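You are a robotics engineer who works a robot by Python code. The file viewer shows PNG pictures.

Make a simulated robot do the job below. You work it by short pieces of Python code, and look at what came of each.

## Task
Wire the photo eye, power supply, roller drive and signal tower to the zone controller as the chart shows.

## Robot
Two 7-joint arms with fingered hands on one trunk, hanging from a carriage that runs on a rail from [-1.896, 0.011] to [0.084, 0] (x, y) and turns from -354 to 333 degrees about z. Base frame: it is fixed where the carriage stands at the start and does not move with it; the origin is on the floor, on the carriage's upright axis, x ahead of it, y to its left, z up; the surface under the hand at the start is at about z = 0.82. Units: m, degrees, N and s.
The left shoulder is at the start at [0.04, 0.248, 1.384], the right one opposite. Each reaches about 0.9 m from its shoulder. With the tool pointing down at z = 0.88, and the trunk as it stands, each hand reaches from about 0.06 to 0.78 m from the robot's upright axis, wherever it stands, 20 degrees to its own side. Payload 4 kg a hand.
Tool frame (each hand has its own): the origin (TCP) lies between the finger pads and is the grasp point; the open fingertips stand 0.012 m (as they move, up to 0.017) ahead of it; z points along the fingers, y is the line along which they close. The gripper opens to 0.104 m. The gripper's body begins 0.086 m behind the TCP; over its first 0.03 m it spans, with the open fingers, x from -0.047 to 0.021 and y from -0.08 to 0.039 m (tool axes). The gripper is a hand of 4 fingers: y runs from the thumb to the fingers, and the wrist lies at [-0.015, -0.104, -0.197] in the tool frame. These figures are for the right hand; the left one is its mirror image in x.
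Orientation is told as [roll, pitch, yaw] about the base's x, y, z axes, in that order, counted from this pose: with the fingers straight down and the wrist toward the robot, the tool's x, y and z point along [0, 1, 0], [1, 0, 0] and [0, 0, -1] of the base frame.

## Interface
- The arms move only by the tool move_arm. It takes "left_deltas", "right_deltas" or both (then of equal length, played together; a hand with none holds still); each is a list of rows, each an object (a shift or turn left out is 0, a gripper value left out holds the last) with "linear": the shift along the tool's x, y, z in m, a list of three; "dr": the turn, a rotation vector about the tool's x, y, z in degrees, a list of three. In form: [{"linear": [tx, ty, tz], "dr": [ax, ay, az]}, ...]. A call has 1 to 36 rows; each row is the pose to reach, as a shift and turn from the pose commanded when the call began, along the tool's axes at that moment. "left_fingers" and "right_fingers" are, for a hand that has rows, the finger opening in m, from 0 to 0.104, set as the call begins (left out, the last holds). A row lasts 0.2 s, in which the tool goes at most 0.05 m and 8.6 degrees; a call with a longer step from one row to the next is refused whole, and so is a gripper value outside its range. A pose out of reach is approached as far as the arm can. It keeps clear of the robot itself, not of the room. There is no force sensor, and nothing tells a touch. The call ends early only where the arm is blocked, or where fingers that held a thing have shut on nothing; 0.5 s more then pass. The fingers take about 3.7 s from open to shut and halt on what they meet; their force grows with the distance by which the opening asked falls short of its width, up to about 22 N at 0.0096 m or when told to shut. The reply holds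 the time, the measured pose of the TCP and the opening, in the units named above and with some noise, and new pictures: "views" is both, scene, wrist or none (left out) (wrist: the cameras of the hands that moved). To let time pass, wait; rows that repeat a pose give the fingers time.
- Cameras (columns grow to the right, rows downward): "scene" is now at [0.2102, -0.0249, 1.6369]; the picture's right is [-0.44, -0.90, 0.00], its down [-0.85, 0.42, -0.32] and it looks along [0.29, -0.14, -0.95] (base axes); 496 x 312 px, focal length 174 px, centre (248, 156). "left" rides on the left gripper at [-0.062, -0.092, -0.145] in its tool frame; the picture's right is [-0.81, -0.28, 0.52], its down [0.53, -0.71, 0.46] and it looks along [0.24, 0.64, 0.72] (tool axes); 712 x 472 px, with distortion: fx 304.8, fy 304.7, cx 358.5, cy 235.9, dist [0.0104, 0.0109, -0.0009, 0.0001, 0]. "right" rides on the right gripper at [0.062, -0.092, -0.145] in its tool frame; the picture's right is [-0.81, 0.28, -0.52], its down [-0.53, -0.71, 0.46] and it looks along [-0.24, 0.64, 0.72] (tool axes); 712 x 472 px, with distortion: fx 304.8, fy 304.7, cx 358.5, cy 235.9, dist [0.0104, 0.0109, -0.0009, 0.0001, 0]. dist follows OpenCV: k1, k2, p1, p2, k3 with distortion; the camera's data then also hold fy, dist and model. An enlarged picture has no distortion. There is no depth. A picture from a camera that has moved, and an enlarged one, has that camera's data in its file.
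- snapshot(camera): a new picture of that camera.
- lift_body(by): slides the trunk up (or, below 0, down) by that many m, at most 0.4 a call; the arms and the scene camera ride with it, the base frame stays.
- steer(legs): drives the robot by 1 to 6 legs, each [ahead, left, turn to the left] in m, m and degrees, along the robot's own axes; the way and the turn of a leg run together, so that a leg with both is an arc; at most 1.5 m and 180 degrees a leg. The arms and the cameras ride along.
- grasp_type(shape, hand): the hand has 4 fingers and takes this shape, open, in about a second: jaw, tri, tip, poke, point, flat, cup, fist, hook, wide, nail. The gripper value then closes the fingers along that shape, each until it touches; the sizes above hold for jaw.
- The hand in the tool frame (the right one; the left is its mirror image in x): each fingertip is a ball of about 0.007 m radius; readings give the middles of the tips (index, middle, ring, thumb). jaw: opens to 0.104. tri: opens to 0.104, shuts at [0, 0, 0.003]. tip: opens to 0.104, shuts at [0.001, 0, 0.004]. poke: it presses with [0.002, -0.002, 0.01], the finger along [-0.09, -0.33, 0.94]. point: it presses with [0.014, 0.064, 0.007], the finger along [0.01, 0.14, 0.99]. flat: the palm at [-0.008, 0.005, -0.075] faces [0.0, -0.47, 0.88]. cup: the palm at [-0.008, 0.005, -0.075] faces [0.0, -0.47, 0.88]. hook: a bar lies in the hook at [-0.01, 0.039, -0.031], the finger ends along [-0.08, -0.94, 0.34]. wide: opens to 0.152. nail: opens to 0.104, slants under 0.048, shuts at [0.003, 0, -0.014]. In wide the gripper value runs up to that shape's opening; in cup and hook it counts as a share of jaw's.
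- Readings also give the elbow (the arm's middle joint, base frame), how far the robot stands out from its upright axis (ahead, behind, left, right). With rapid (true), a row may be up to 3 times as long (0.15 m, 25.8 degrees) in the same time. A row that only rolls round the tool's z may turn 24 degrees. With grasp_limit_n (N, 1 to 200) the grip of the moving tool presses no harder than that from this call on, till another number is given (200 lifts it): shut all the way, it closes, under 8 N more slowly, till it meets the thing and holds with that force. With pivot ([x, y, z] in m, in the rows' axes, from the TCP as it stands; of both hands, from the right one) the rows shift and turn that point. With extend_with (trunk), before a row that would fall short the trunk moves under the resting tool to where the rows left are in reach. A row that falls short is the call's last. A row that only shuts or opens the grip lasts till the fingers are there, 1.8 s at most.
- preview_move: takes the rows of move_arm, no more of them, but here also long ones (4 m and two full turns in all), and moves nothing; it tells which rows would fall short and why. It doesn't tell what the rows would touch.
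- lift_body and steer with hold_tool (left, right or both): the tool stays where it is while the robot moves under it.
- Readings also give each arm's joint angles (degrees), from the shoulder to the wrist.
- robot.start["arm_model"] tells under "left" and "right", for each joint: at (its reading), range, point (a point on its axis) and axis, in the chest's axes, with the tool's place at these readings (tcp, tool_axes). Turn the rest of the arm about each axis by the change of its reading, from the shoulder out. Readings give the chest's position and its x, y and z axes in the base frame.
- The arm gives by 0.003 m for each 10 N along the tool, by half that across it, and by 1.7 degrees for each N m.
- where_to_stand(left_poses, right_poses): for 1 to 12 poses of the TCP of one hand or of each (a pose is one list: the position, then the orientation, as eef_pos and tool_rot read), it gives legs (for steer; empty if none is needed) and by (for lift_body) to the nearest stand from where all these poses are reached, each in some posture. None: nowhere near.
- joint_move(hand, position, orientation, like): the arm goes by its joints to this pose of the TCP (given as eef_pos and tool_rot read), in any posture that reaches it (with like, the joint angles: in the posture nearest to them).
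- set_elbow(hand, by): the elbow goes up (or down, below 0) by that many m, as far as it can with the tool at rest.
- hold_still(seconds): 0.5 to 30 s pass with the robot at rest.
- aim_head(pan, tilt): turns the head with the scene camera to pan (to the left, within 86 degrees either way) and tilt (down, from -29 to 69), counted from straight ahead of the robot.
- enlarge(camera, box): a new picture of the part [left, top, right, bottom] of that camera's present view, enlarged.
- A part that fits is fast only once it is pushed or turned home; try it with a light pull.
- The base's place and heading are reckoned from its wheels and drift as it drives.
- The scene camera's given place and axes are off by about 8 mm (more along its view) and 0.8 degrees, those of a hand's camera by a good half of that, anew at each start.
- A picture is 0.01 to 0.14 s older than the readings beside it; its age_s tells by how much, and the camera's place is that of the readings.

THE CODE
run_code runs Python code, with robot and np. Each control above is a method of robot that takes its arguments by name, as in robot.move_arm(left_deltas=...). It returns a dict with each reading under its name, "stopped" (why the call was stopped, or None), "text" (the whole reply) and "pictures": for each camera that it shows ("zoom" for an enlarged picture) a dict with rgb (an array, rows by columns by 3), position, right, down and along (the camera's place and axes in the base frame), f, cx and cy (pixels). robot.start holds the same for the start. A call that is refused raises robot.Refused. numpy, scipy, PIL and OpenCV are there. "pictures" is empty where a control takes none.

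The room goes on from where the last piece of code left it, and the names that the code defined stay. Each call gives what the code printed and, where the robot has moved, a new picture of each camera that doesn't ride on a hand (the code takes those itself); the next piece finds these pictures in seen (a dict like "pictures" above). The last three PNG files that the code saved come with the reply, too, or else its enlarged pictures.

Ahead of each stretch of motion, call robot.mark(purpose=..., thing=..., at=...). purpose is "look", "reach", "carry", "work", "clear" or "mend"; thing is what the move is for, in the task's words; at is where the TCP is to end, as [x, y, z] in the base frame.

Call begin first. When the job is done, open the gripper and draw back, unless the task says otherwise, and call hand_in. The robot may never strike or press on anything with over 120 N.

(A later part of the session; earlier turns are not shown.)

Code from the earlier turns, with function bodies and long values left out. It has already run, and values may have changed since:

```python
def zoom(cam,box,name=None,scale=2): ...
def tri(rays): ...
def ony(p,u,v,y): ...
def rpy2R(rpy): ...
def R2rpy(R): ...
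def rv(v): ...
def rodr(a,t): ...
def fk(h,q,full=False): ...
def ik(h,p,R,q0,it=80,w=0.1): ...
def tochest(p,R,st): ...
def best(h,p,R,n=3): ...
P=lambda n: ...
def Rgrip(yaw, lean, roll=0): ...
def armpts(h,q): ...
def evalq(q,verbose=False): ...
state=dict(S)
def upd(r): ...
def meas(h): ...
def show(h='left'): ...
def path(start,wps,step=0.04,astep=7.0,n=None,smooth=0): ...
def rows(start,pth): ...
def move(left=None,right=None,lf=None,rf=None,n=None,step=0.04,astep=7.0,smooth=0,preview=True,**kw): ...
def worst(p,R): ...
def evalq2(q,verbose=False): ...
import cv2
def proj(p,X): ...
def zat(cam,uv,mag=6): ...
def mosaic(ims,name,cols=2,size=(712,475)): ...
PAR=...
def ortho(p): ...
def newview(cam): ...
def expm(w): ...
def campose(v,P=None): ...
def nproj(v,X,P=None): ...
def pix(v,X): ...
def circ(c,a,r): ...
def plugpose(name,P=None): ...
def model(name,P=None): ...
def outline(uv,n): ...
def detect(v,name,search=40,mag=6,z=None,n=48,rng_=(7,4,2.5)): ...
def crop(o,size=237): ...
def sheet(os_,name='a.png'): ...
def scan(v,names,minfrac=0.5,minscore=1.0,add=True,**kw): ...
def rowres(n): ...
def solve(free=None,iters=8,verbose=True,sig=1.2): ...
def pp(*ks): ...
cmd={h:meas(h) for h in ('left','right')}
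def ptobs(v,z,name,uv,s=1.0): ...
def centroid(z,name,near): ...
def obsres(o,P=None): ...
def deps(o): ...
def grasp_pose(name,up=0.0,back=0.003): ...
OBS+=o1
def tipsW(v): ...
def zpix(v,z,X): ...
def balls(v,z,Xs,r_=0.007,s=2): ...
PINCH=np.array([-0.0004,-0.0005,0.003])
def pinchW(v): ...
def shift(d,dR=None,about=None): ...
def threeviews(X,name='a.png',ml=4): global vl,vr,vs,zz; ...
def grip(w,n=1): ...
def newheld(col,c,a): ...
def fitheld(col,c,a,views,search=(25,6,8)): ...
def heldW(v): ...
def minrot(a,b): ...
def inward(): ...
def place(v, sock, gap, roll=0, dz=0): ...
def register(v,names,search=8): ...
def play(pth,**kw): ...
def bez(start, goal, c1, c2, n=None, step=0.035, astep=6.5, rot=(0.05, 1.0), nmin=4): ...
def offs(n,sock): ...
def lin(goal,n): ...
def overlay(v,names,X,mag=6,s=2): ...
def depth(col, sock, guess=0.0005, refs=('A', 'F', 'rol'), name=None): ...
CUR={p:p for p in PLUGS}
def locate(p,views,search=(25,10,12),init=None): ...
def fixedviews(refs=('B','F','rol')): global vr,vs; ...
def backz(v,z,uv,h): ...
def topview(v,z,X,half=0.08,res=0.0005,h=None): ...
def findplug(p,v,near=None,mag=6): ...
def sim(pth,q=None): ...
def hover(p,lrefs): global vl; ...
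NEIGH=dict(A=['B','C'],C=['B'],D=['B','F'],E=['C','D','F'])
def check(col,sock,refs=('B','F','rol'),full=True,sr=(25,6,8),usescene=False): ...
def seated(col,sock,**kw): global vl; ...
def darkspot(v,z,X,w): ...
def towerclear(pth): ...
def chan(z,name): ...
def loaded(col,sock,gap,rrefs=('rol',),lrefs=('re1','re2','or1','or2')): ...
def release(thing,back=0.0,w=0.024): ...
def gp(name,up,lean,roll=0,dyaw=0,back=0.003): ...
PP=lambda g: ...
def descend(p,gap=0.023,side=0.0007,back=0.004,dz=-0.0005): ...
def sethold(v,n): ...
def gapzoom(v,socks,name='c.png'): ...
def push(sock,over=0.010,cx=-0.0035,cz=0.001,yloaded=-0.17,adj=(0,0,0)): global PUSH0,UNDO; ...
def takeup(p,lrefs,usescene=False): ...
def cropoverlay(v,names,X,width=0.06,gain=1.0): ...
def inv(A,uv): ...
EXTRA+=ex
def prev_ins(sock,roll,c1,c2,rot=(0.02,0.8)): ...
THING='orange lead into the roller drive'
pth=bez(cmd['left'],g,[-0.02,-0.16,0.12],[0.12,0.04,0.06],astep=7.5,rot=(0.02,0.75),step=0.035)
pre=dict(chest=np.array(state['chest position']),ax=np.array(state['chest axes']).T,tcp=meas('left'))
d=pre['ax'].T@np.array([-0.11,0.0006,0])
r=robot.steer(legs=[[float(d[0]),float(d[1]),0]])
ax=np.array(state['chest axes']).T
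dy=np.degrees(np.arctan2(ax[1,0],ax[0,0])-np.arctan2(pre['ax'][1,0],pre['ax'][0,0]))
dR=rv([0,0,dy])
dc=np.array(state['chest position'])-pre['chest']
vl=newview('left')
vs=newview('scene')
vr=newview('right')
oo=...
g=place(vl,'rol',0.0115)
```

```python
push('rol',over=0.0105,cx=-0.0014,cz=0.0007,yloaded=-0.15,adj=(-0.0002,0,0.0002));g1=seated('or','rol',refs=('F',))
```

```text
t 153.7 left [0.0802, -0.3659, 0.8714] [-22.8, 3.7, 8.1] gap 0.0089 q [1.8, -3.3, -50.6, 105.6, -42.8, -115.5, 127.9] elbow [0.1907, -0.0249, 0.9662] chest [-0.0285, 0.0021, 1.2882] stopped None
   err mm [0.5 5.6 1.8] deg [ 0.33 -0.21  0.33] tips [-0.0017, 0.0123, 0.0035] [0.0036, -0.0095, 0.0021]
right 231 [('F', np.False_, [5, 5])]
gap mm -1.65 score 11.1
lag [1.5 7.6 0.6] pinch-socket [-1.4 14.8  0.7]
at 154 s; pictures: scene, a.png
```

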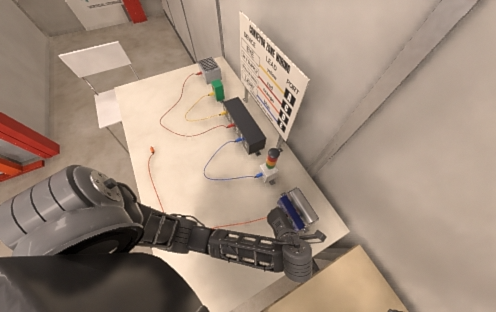

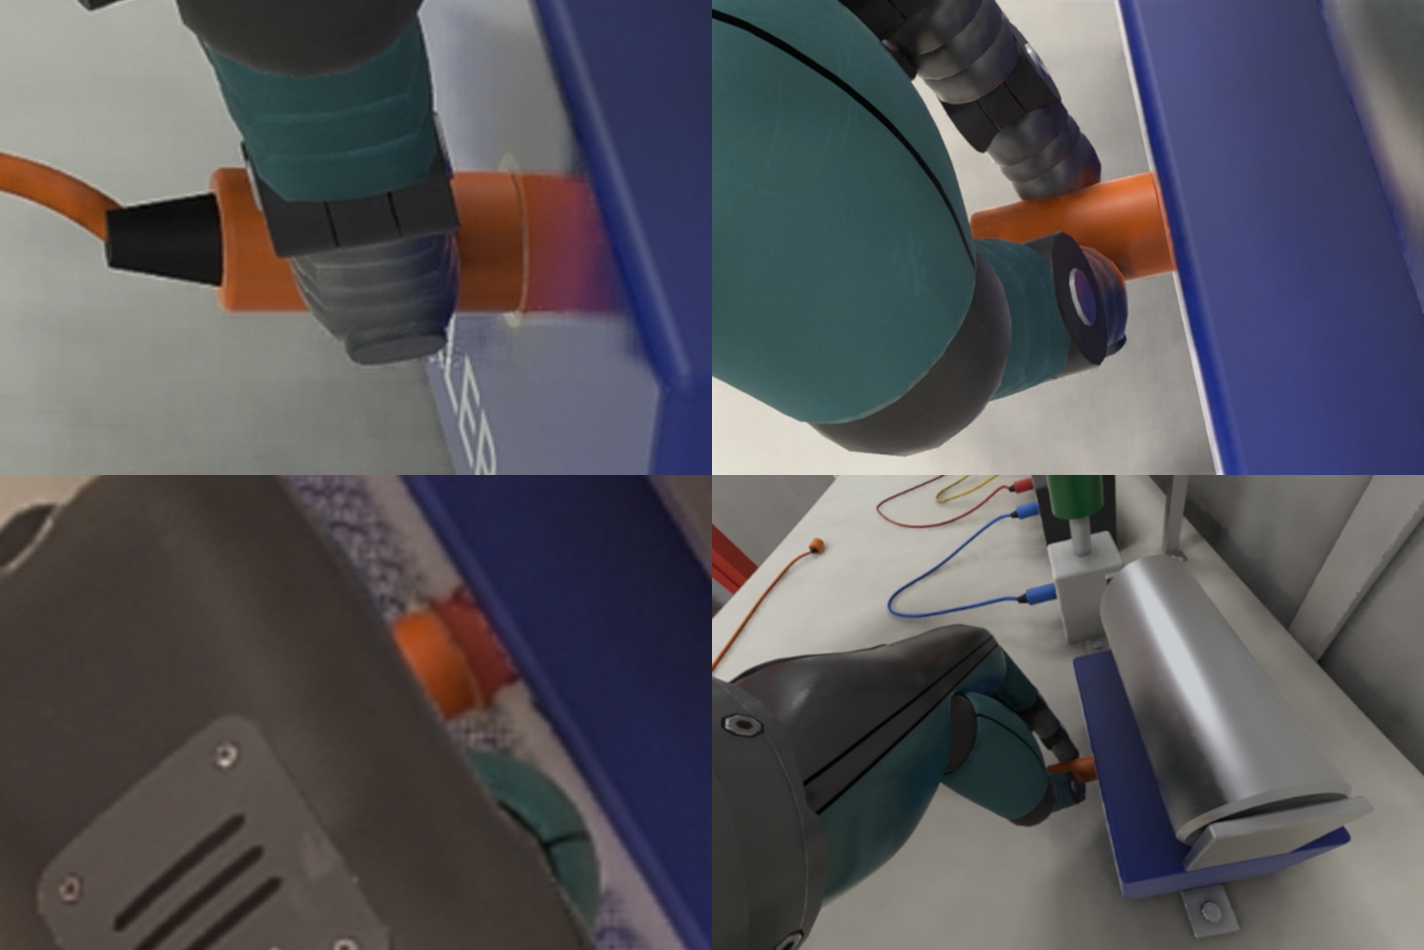

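```python
play(lin(shift(-inward()*0.0135+[0.0012,0,-0.0007],rv([0,0,-7])),3));g1=seated('or','rol',refs=('F',))
```

```text
t 154.8 left [0.0795, -0.3609, 0.8718] [-23.0, 4.0, 0.6] gap 0.0085 q [0.2, 0.9, -52.2, 110.2, -41.2, -112.2, 123.9] elbow [0.2047, -0.0102, 0.965] chest [-0.0295, 0.0005, 1.289] stopped None
   err mm [-1.7 -2.8  2.9] deg [ 0.1   0.04 -0.15] tips [-0.0012, 0.0107, 0.005] [-0.0034, -0.011, 0.0032]
right 234 [('F', np.False_, [2, -8])]
gap mm -2.35 score 9.1
lag [ 0.2 -2.6  1.8] pinch-socket [-1.4 18.1  1.2]
at 155 s; pictures: scene, a.png
```

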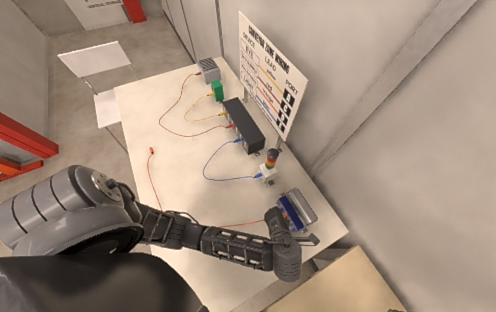

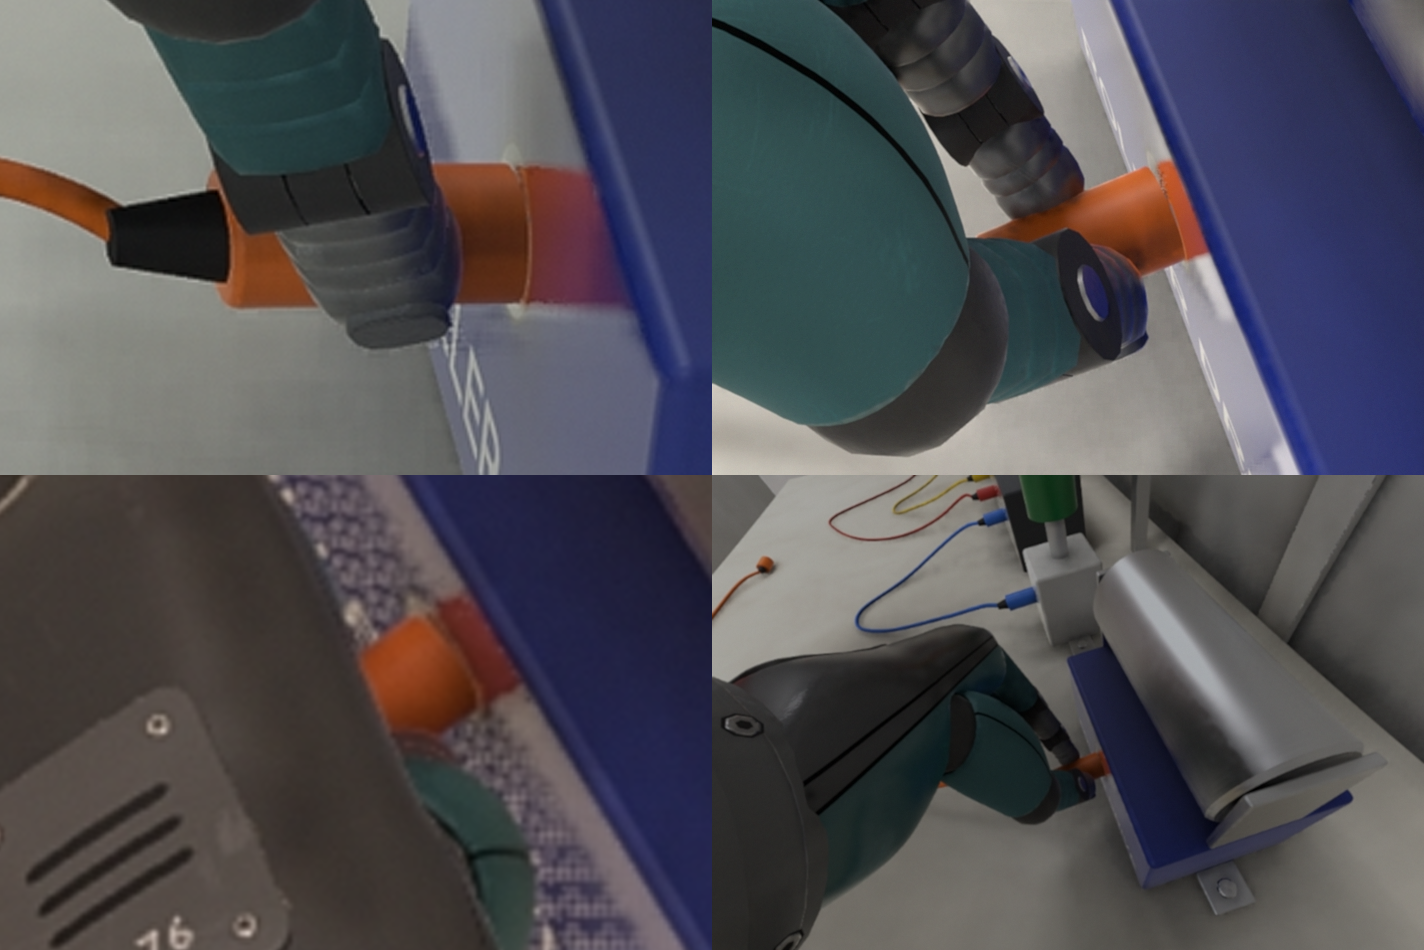

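```python
Rg=Rgrip(1.5,24);g=(PAR['light']+[0.0005,0.0185,0.0]-Rg@PINCH-np.array([0.0016,-0.0005,0.001]),Rg)
pth=bez(cmd['left'],g,[0,0.02,0.09],[0,0.015,0.11],step=0.03);assert towerclear(pth)>0.02;print(np.array([p for p,R in pth]).round(4))
hv=(g[0]+[0,0.004,0.024],Rg)
pth=bez(cmd['left'],hv,[0,0.02,0.09],[-0.01,0.01,0.05],step=0.03)+[(g[0]+[0,0.002,0.014],Rg),(g[0]+[0,0.0005,0.005],Rg),g];print(np.array([p for p,R in pth]).round(4))
release('orange lead at the roller drive',w=0.026)
robot.mark(purpose='mend',thing='blue lead at the signal tower',at=g[0].round(3).tolist())
play(pth)
threeviews(PAR['light']+[0,0.015,0]);register(vr,['rol'],12)
n,out=fitheld('bl',PAR['light']+[0,0.0145,0],inward(),[vl,vr],(30,6,10))
EXTRA.append(([n],lambda P:np.r_[(P[n][:3]-PAR['light']-[0,0.0145,0])/0.0002,(P[n][3:]-[np.arctan2(inward()[1],inward()[0]),0])/0.005]));solve(free=[n,'v%d'%vl['id'],'v%d'%vr['id']],verbose=False);EXTRA.pop()
sethold(vl,n);sheet(out,'b.png');print((pinchW(vl)-PAR['light'])*1000);OBS[:]=[o for o in OBS if o['v']<vl['id']]
```

```text
tower clearance 0.037
[[ 0.0819 -0.3561  0.8778]
 [ 0.0871 -0.3527  0.8948]
 [ 0.1035 -0.3489  0.9161]
 [ 0.1262 -0.3468  0.9309]
 [ 0.152  -0.3461  0.9398]
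 [ 0.1791 -0.3465  0.9433]
 [ 0.2062 -0.3478  0.9413]
 [ 0.2321 -0.3501  0.9329]
 [ 0.2539 -0.3533  0.9171]
 [ 0.268  -0.3571  0.8942]
 [ 0.2719 -0.3597  0.8766]
 [ 0.2723 -0.361   0.8676]]
[[ 0.0818 -0.3562  0.8776]
 [ 0.087  -0.3526  0.8941]
 [ 0.1042 -0.3487  0.9138]
 [ 0.128  -0.3467  0.9257]
 [ 0.154  -0.3461  0.9314]
 [ 0.1807 -0.3465  0.9327]
 [ 0.2072 -0.3477  0.9302]
 [ 0.233  -0.3496  0.9237]
 [ 0.2568 -0.3526  0.9121]
 [ 0.2691 -0.3553  0.8997]
 [ 0.2723 -0.357   0.8916]
 [ 0.2723 -0.359   0.8816]
 [ 0.2723 -0.3605  0.8726]
 [ 0.2723 -0.361   0.8676]]
t 156.2 left [0.0806, -0.359, 0.8706] [-22.9, 4.1, 1.0] gap 0.0263 q [0.1, 1.0, -52.2, 110.3, -41.2, -112.3, 124.0] elbow [0.2073, -0.0118, 0.9654] chest [-0.0292, 0.0009, 1.2892] stopped None
[[-0.0003, 0.02, 0.0033], [0.0095, -0.0039, -0.049], [0.024, -0.0072, -0.0563], [0.0, -0.021, 0.003]]
t 159.5 left [0.2716, -0.3621, 0.87] [-23.8, 0.1, 1.7] gap 0.0262 q [-10.8, 12.0, -26.4, 122.4, -36.6, -96.7, 108.3] elbow [0.267, 0.0575, 0.9689] chest [-0.0292, 0.0009, 1.2894] stopped None
   err mm [-0.7 -1.1  2.4] deg [0.2  0.11 0.2 ] tips [-0.0003, 0.02, 0.0033] [0.0, -0.021, 0.003]
right 239 [('rol', np.False_, [0, -4])]
blH38 [ 272.2 -366.7  867.3] [-93.4   5. ] +- [0.1 0.  0.2] [0.2 0.3]
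plug from pinch mm: ahead 3.8 side 0.3 below 1.7 axis [-0.913 -0.038  0.407]
[-0.36458881 18.32204912  1.69914578]
at 160 s; pictures: scene, a.png, b.png
```

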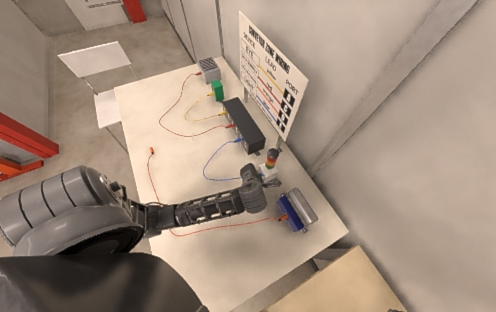

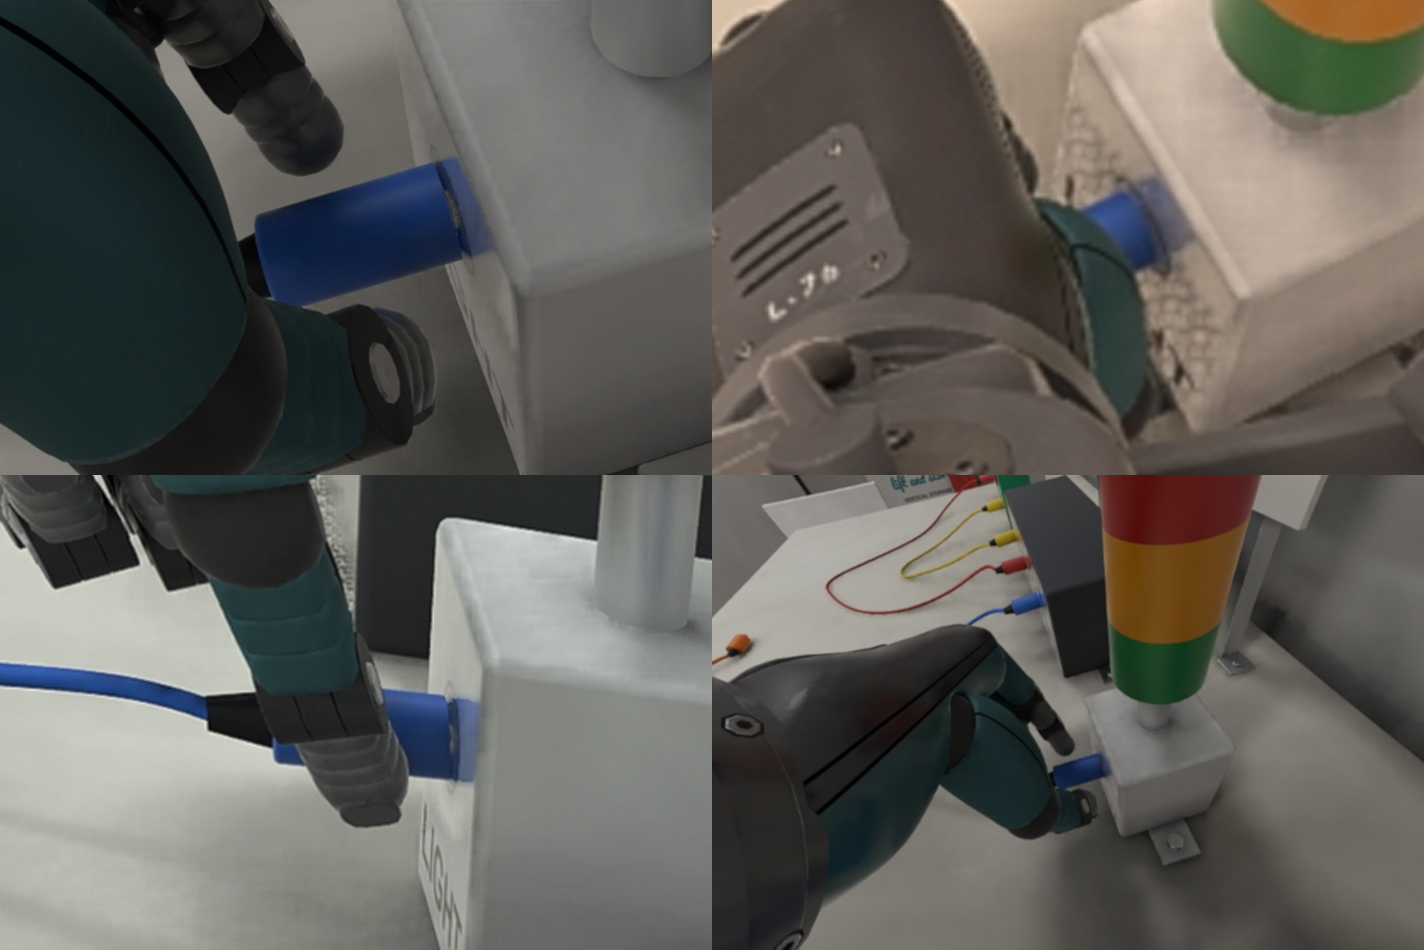

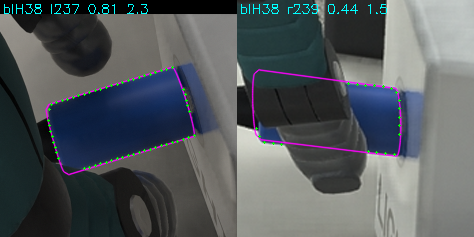

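```python
show()
```

```text
t 159.5 left [0.2716, -0.3621, 0.87] [-23.8, 0.1, 1.7] gap 0.0262 q [-10.8, 12.0, -26.4, 122.4, -36.6, -96.7, 108.3] elbow [0.267, 0.0575, 0.9689] chest [-0.0292, 0.0009, 1.2894] stopped None
at 160 s; pictures: none, as the robot has not moved
```

```python
print({k:(PAR[k]*1000).round(1) for k in ['A','B','C','D','E','F','eye','psu','light','rol']},CUR,PINCH)
threeviews(PAR['light']+[0,0.015,0])
print(((pinchW(vl)-PAR['light'])*1000).round(1))
```

```text
{'A': array([ 657.2, -384.2,  866.4]), 'B': array([ 611.2, -383.9,  866.4]), 'C': array([ 565.3, -383.6,  866.4]), 'D': array([ 519.4, -383.3,  866.3]), 'E': array([ 473.2, -383. ,  866.4]), 'F': array([ 427.2, -382.7,  866.4]), 'eye': array([ 812.1, -385.7,  865.8]), 'psu': array([1002.1, -386.8,  865.6]), 'light': array([ 273. , -381.6,  866. ]), 'rol': array([  82.2, -380.3,  866.9])} {'ye1': 'ye1', 'ye2': 'ye2_3', 'bl1': 'bl1_6', 'bl2': 'bl2_4', 're1': 're1_11', 're2': 're2_7', 'or1': 'or1_13', 'or2': 'or2_14'} [-0.0004 -0.0005  0.003 ]
[-0.2 19.2  1.2]
at 160 s; pictures: a.png
```

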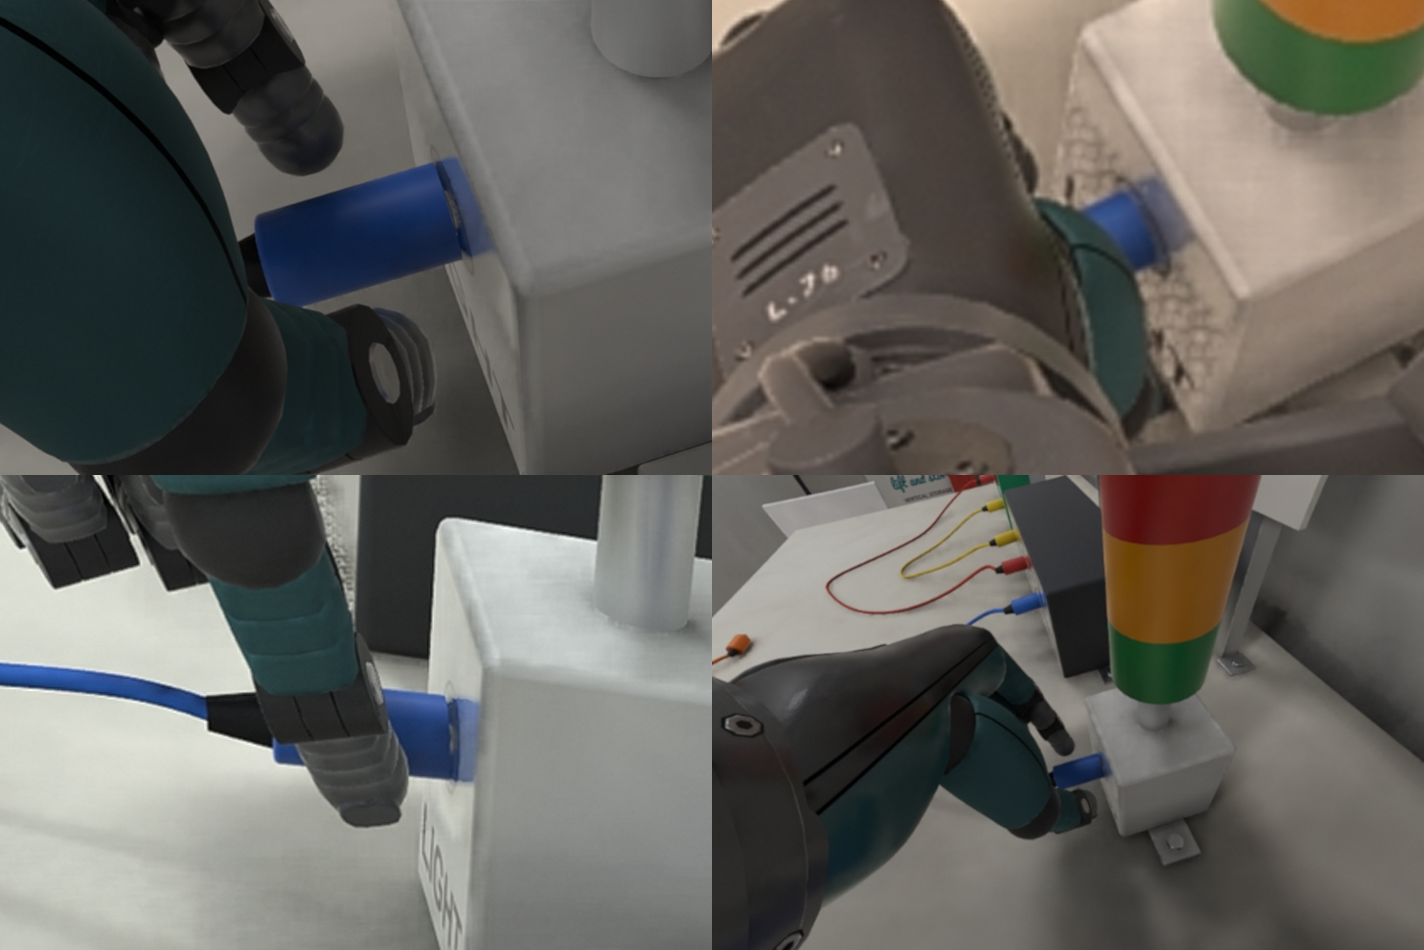

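```python
g=shift([0.0003,0,-0.0017])
robot.mark(purpose='mend',thing='blue plug at the signal tower',at=g[0].round(3).tolist())
play([g],left_fingers=0.022)
grip(0.0)
seated('bl','light',refs=('B','F'))
```

```text
t 160.2 left [0.2712, -0.3623, 0.8682] [-23.8, 0.1, 1.7] gap 0.0217 q [-10.8, 12.0, -26.4, 122.2, -36.6, -96.5, 108.5] elbow [0.267, 0.0575, 0.9689] chest [-0.0292, 0.0009, 1.2894] stopped None
   err mm [-1.4 -1.3  2.3] deg [0.2  0.11 0.2 ] tips [-0.0001, 0.0156, 0.0037] [0.0002, -0.0141, 0.0022]
t 161.7 left [0.2711, -0.3623, 0.868] [-23.8, 0.2, 1.7] gap 0.009 q [-10.9, 12.0, -26.3, 122.2, -36.5, -96.4, 108.4] elbow [0.2658, 0.0596, 0.9696] chest [-0.0295, 0.0009, 1.2894] stopped None
[[-0.0002, 0.0129, 0.0042], [0.0085, -0.0036, -0.054], [0.0241, -0.0069, -0.0622], [0.0, -0.011, 0.0033]]
right 243 [('B', True, [1, -5]), ('F', True, [0, -5])]
gap mm 0.05 score 8.7
lag [-0.2  0.3  1. ] pinch-socket [-1.  19.3 -1.7]
at 162 s; pictures: scene, a.png
```

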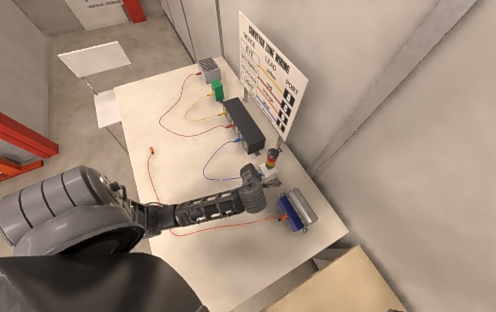

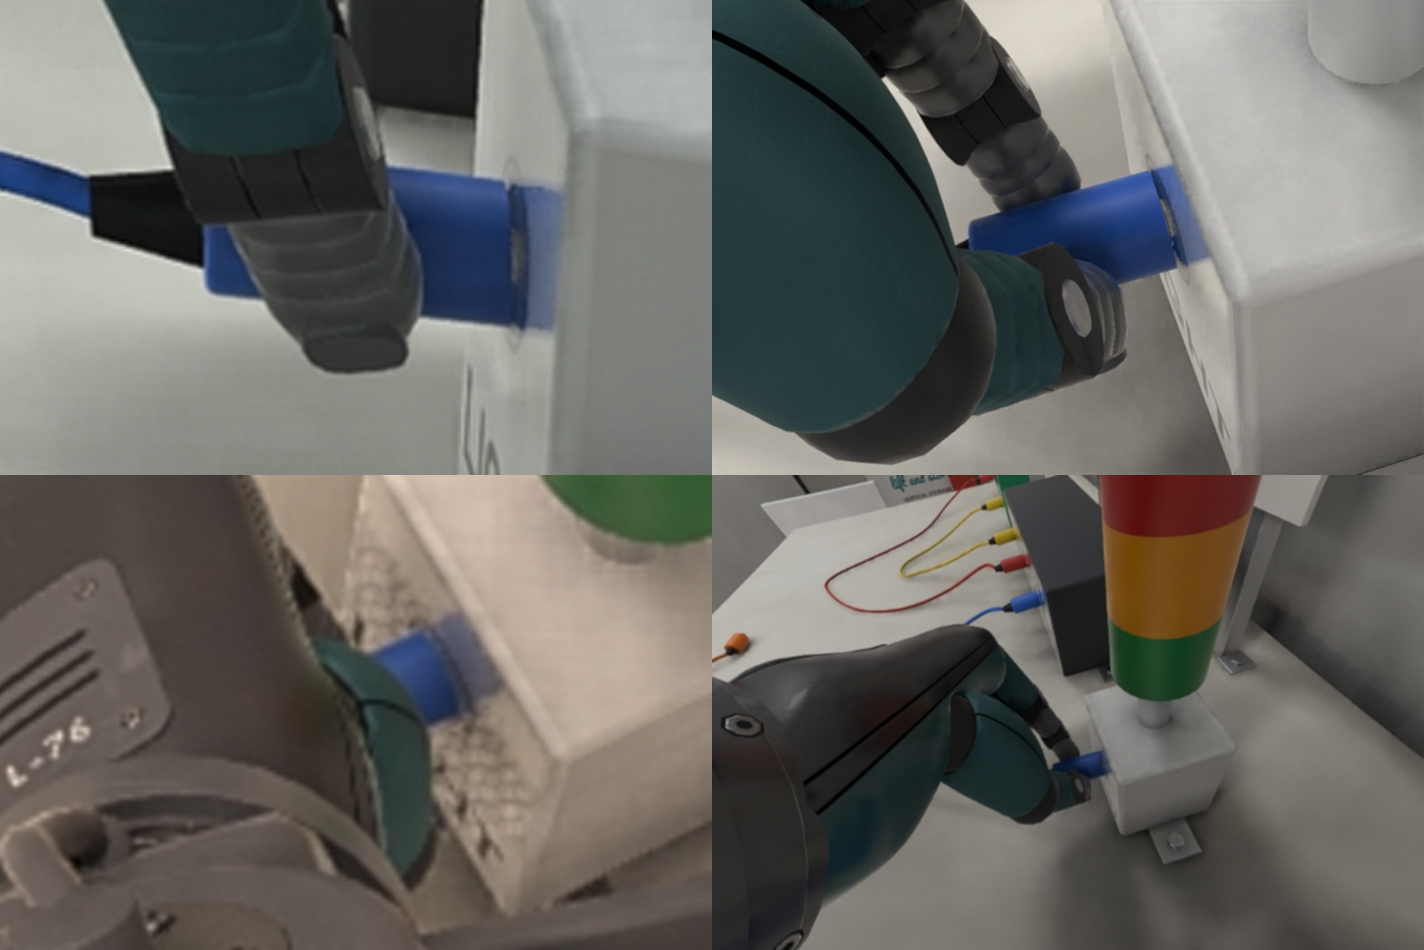

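```python
G0=cmd['left']
pth=[shift(inward()*0.0095*f+np.array([-0.0012,0,0.0003])*f,rv([0,0,6*f])) for f in (0.28,0.55,0.8,1.0)]
robot.mark(purpose='work',thing='blue plug at the signal tower',at=(G0[0]+inward()*0.001).round(3).tolist())
play(pth)
seated('bl','light',refs=('B','F'))
```

```text
t 162.9 left [0.2708, -0.3641, 0.8674] [-23.5, 0.0, 7.7] gap 0.0089 q [-8.5, 8.2, -26.5, 119.0, -40.0, -100.3, 111.0] elbow [0.2498, 0.0403, 0.9681] chest [-0.0293, 0.0016, 1.2888] stopped None
   err mm [-0.4  6.4  1.2] deg [0.5  0.07 0.2 ] tips [-0.0002, 0.0129, 0.0042] [0.0025, -0.01, 0.0019]
right 246 [('B', np.False_, [0, -1]), ('F', np.False_, [8, -8])]
gap mm 0.00 score 9.7
lag [0.5 6.8 1.1] pinch-socket [-1.6 16.3 -1.3]
at 163 s; pictures: scene, a.png
```

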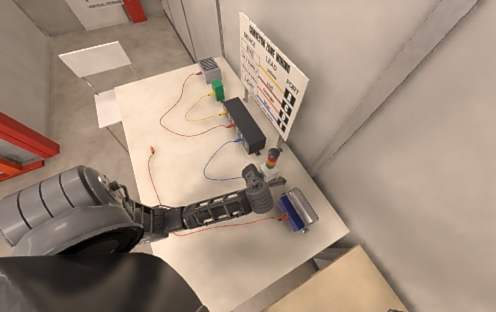

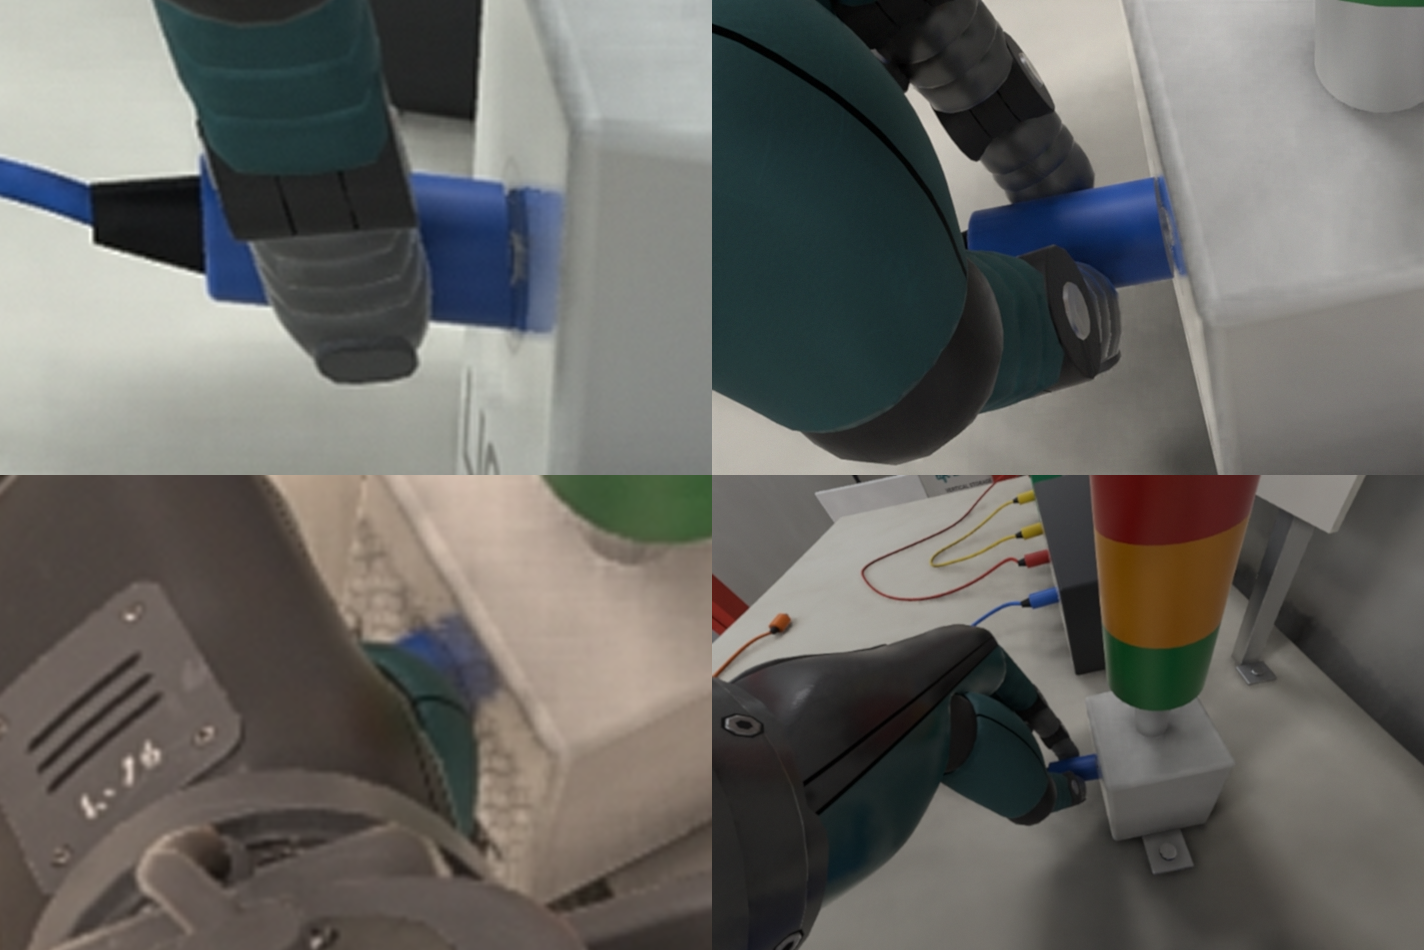

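```python
vl=newview('left');vr=newview('right');vs=newview('scene')
def gz(v,s,w=0.04,gain=1.0):
    X=PAR[s]+[0,0.004,0];z=zat(v['cam'],pix(v,X)[0]);cc=zpix(v,z,X)[0];k=712/(w*z['f']/((X-campose(v)[0])@campose(v)[1][:,2]))
    return np.clip(cv2.warpAffine(np.asarray(z['rgb']).astype('uint8'),np.array([[k,0,356-k*cc[0]],[0,k,237-k*cc[1]]]),(712,475),flags=cv2.INTER_CUBIC)*gain,0,255)
print(campose(vl)[0],campose(vr)[0],pix(vr,PAR['rol']))
mosaic([gz(vl,'light',gain=1.6),gz(vr,'light'),gz(vl,'E',gain=2),gz(vr,'rol')],'a.png')
```

```text
[ 0.18082999 -0.37633655  1.0243162 ] [-0.33379176 -0.28073127  1.16360396] [[217.14757421 190.62228352]]
at 163 s; pictures: a.png
```

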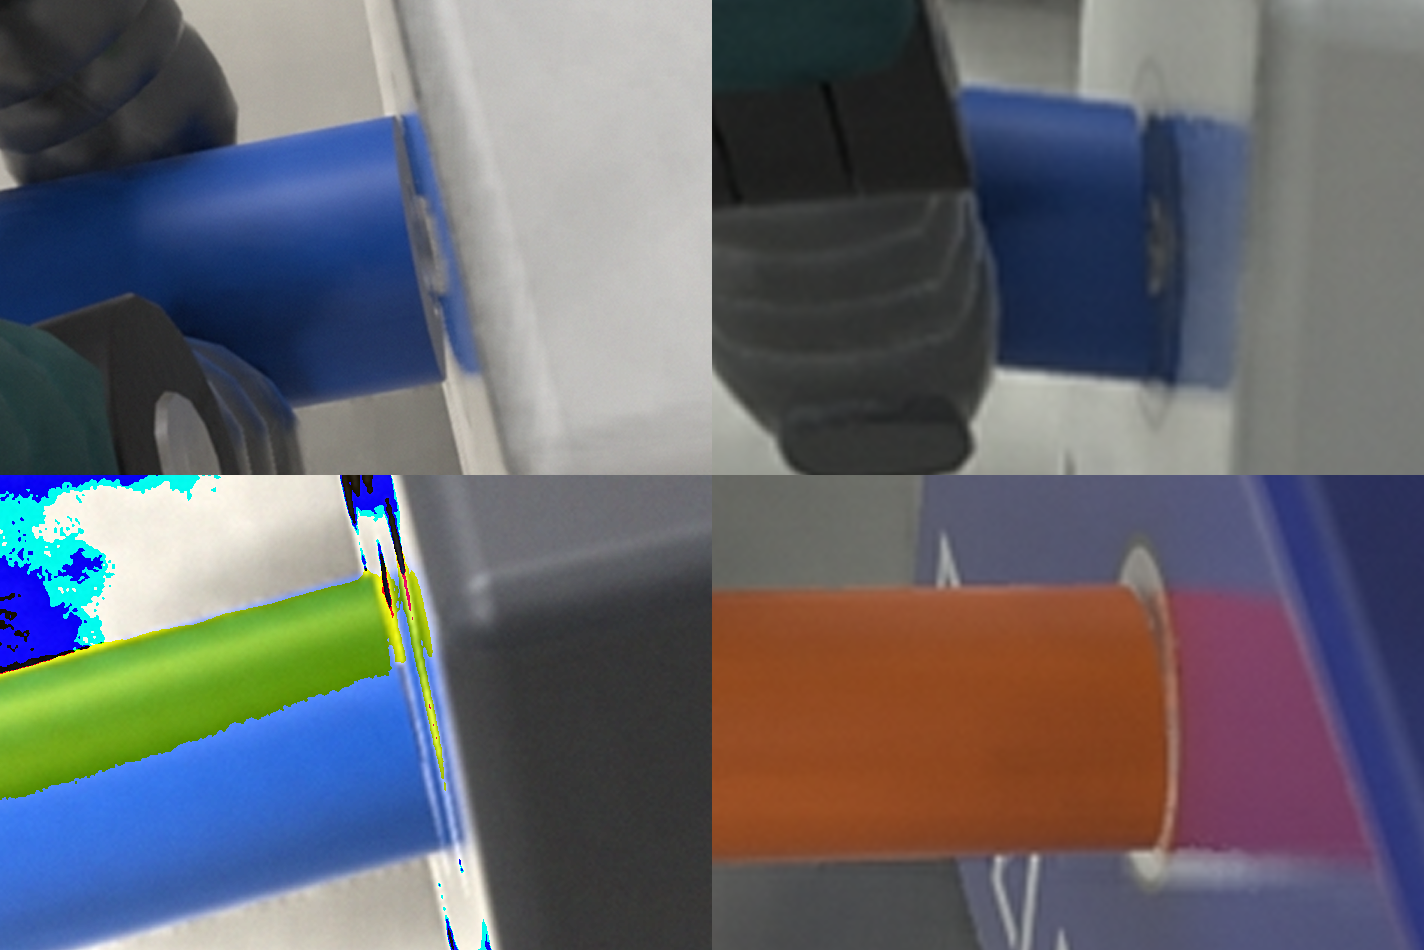

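```python
pth=[shift(-inward()*0.0108*f+np.array([0.0012,0,-0.0003])*f,rv([0,0,-6*f])) for f in (0.35,0.7,1.0)]
play(pth)
seated('bl','light',refs=('B','F'))
vr=newview('right')
mosaic([gz(vl,'light',gain=1.6),gz(vr,'light')],'b.png')
```

```text
t 163.8 left [0.2718, -0.3619, 0.8674] [-23.8, 0.0, 1.6] gap 0.0086 q [-10.8, 12.4, -26.7, 122.2, -36.6, -96.7, 108.7] elbow [0.2714, 0.059, 0.9674] chest [-0.0297, -0.0007, 1.2885] stopped None
   err mm [-0.8 -2.2  1.5] deg [0.2  0.01 0.1 ] tips [-0.0022, 0.0125, 0.0041] [-0.001, -0.011, 0.0034]
right 252 [('B', False, [3, 6]), ('F', False, [-8, 8])]
gap mm 3.30 score 9.5
lag [ 0.4 -1.3  0.6] pinch-socket [-0.3 19.  -2.1]
at 164 s; pictures: scene, a.png, b.png
```

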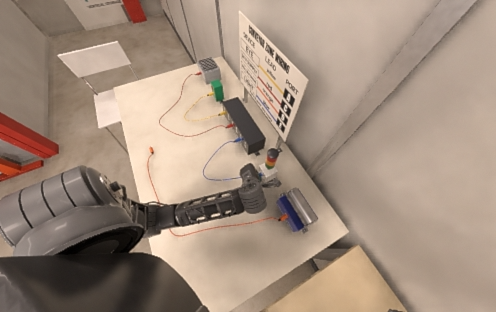

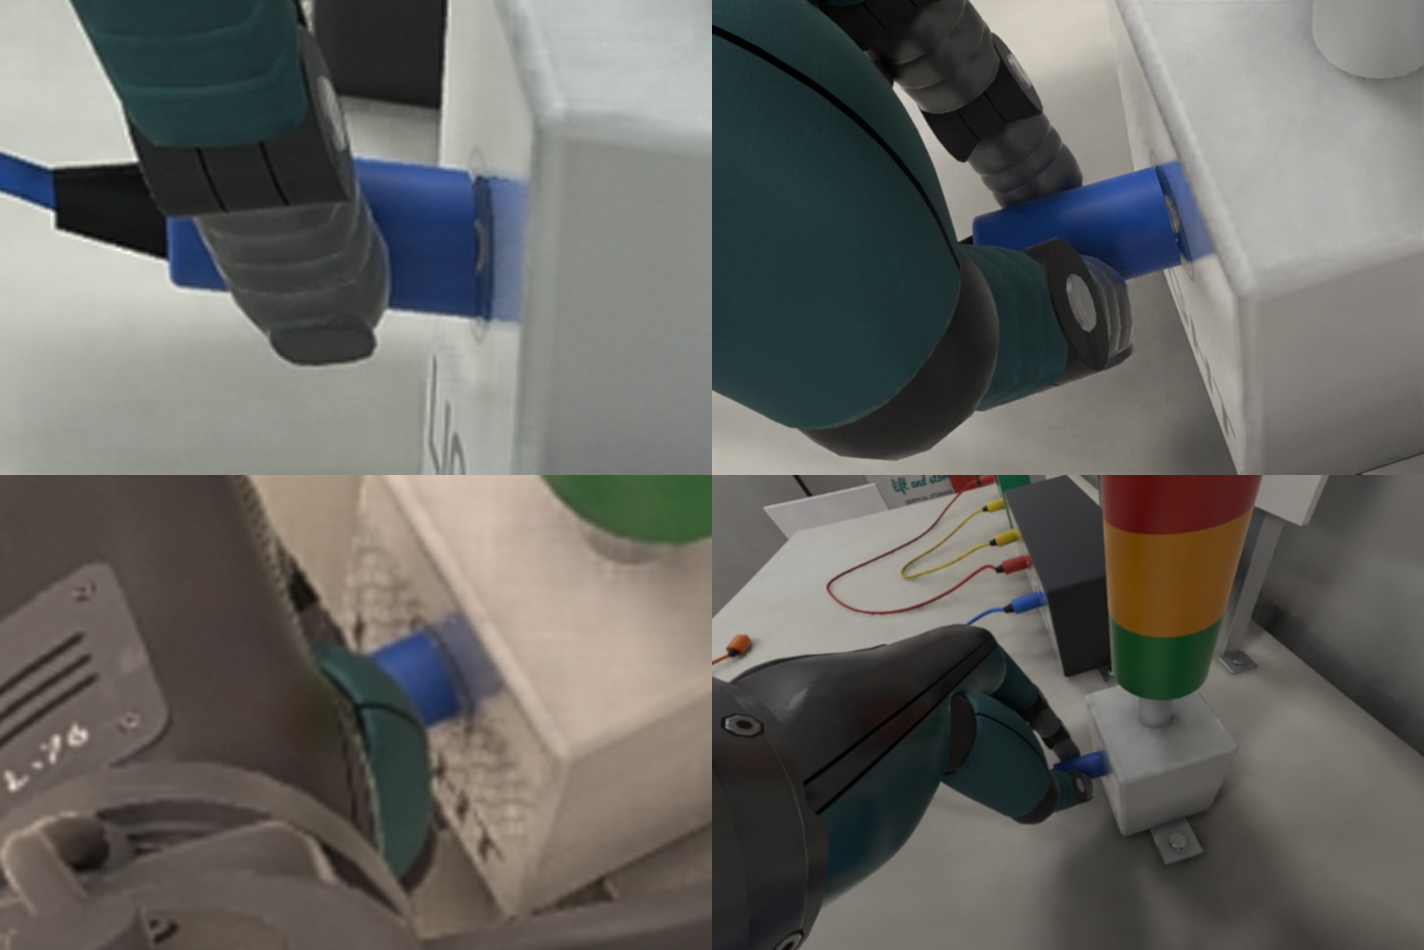

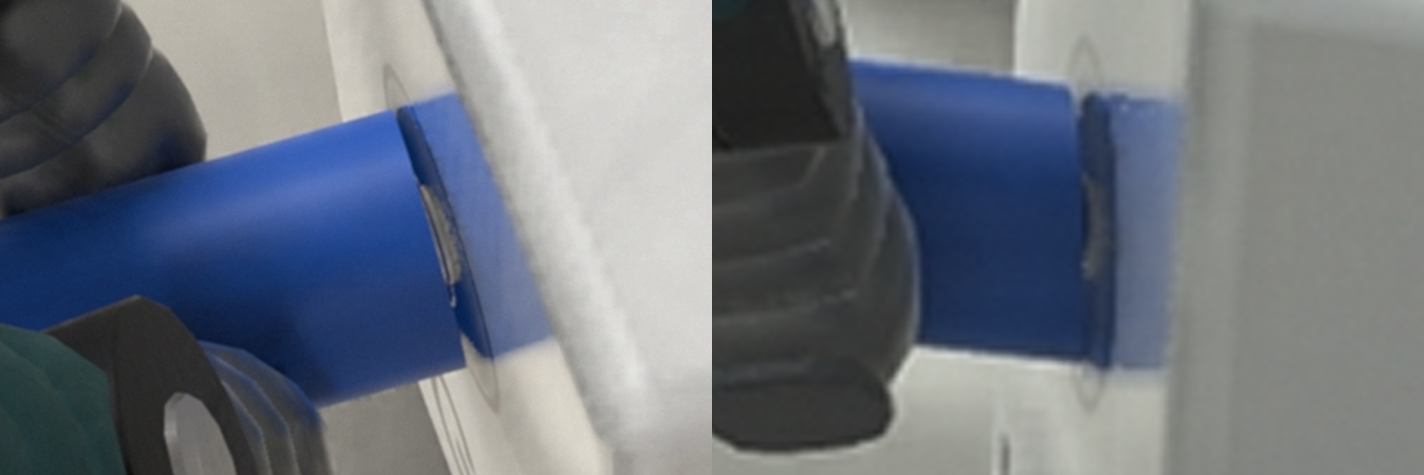

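```python
release('blue plug at the signal tower',w=0.026)
fixedviews(refs=('B','F','D'))
print(PAR['v%d'%vs['id']]*1000, PAR['v%d'%vr['id']]*1000)
f=findplug('or1',vs);print(f,np.degrees(f[2]))
vl=newview('left')
o=locate('or1',[vs],init=f)
sheet(o,'b.png')
c,a=plugpose(CUR['or1']);print(c,a)
mosaic([zat('scene',pix(vs,c)[0])['rgb'],zat('left',pix(vl,c)[0])['rgb'],vl['pic'],vr['pic']],'a.png')
print(state.keys())
```

```text
t 165.2 left [0.2743, -0.361, 0.8669] [-23.8, -0.1, 1.7] gap 0.0279 q [-10.9, 12.4, -26.6, 122.3, -36.7, -96.8, 108.7] elbow [0.2698, 0.0557, 0.9708] chest [-0.0295, -0.0005, 1.2886] stopped None
[[-0.0002, 0.0201, 0.0039], [0.0087, -0.0041, -0.0503], [0.0258, -0.0067, -0.056], [-0.0005, -0.021, 0.0028]]
scene 256 [('B', True, [0, 1]), ('F', True, [0, 0]), ('D', True, [0, 1])]
right 257 [('B', True, [-10, -4]), ('F', False, [-8, 10]), ('D', False, [4, 9])]
[-0.04426772 -0.00588469 -0.03475754  0.10563911 -0.17152267 -0.00700063] [ 0.31431441  0.39922573  0.41147175 -2.35578101  1.82174967 -0.06387516]
[np.float64(0.6351955260583017), np.float64(0.013283379744051117), np.float64(0.08131717370797248)] 4.659130855399006
or1 [630.9  12.9] 1.3 moved [-0.1  0.1  0.2]
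[0.63085253 0.012944   0.82864094] [0.99975078 0.02232445 0.        ]
dict_keys(['stopped', 'text', 'time_s', 'left_eef_pos', 'left_tool_rot', 'left_finger_gap', 'left_shape', 'left_fingertips', 'left_joint angles', 'left_elbow', 'right_eef_pos', 'right_tool_rot', 'right_finger_gap', 'right_shape', 'right_fingertips', 'right_joint angles', 'right_elbow', 'trunk travel left (down, up)', 'robot x, y, heading', 'stands out', 'chest position', 'chest axes', 'head pan, tilt', 'pictures', 'arm_model', "left joints allow a turn about the tool's z of", "right joints allow a turn about the tool's z of"])
at 165 s; pictures: scene, b.png, a.png
```

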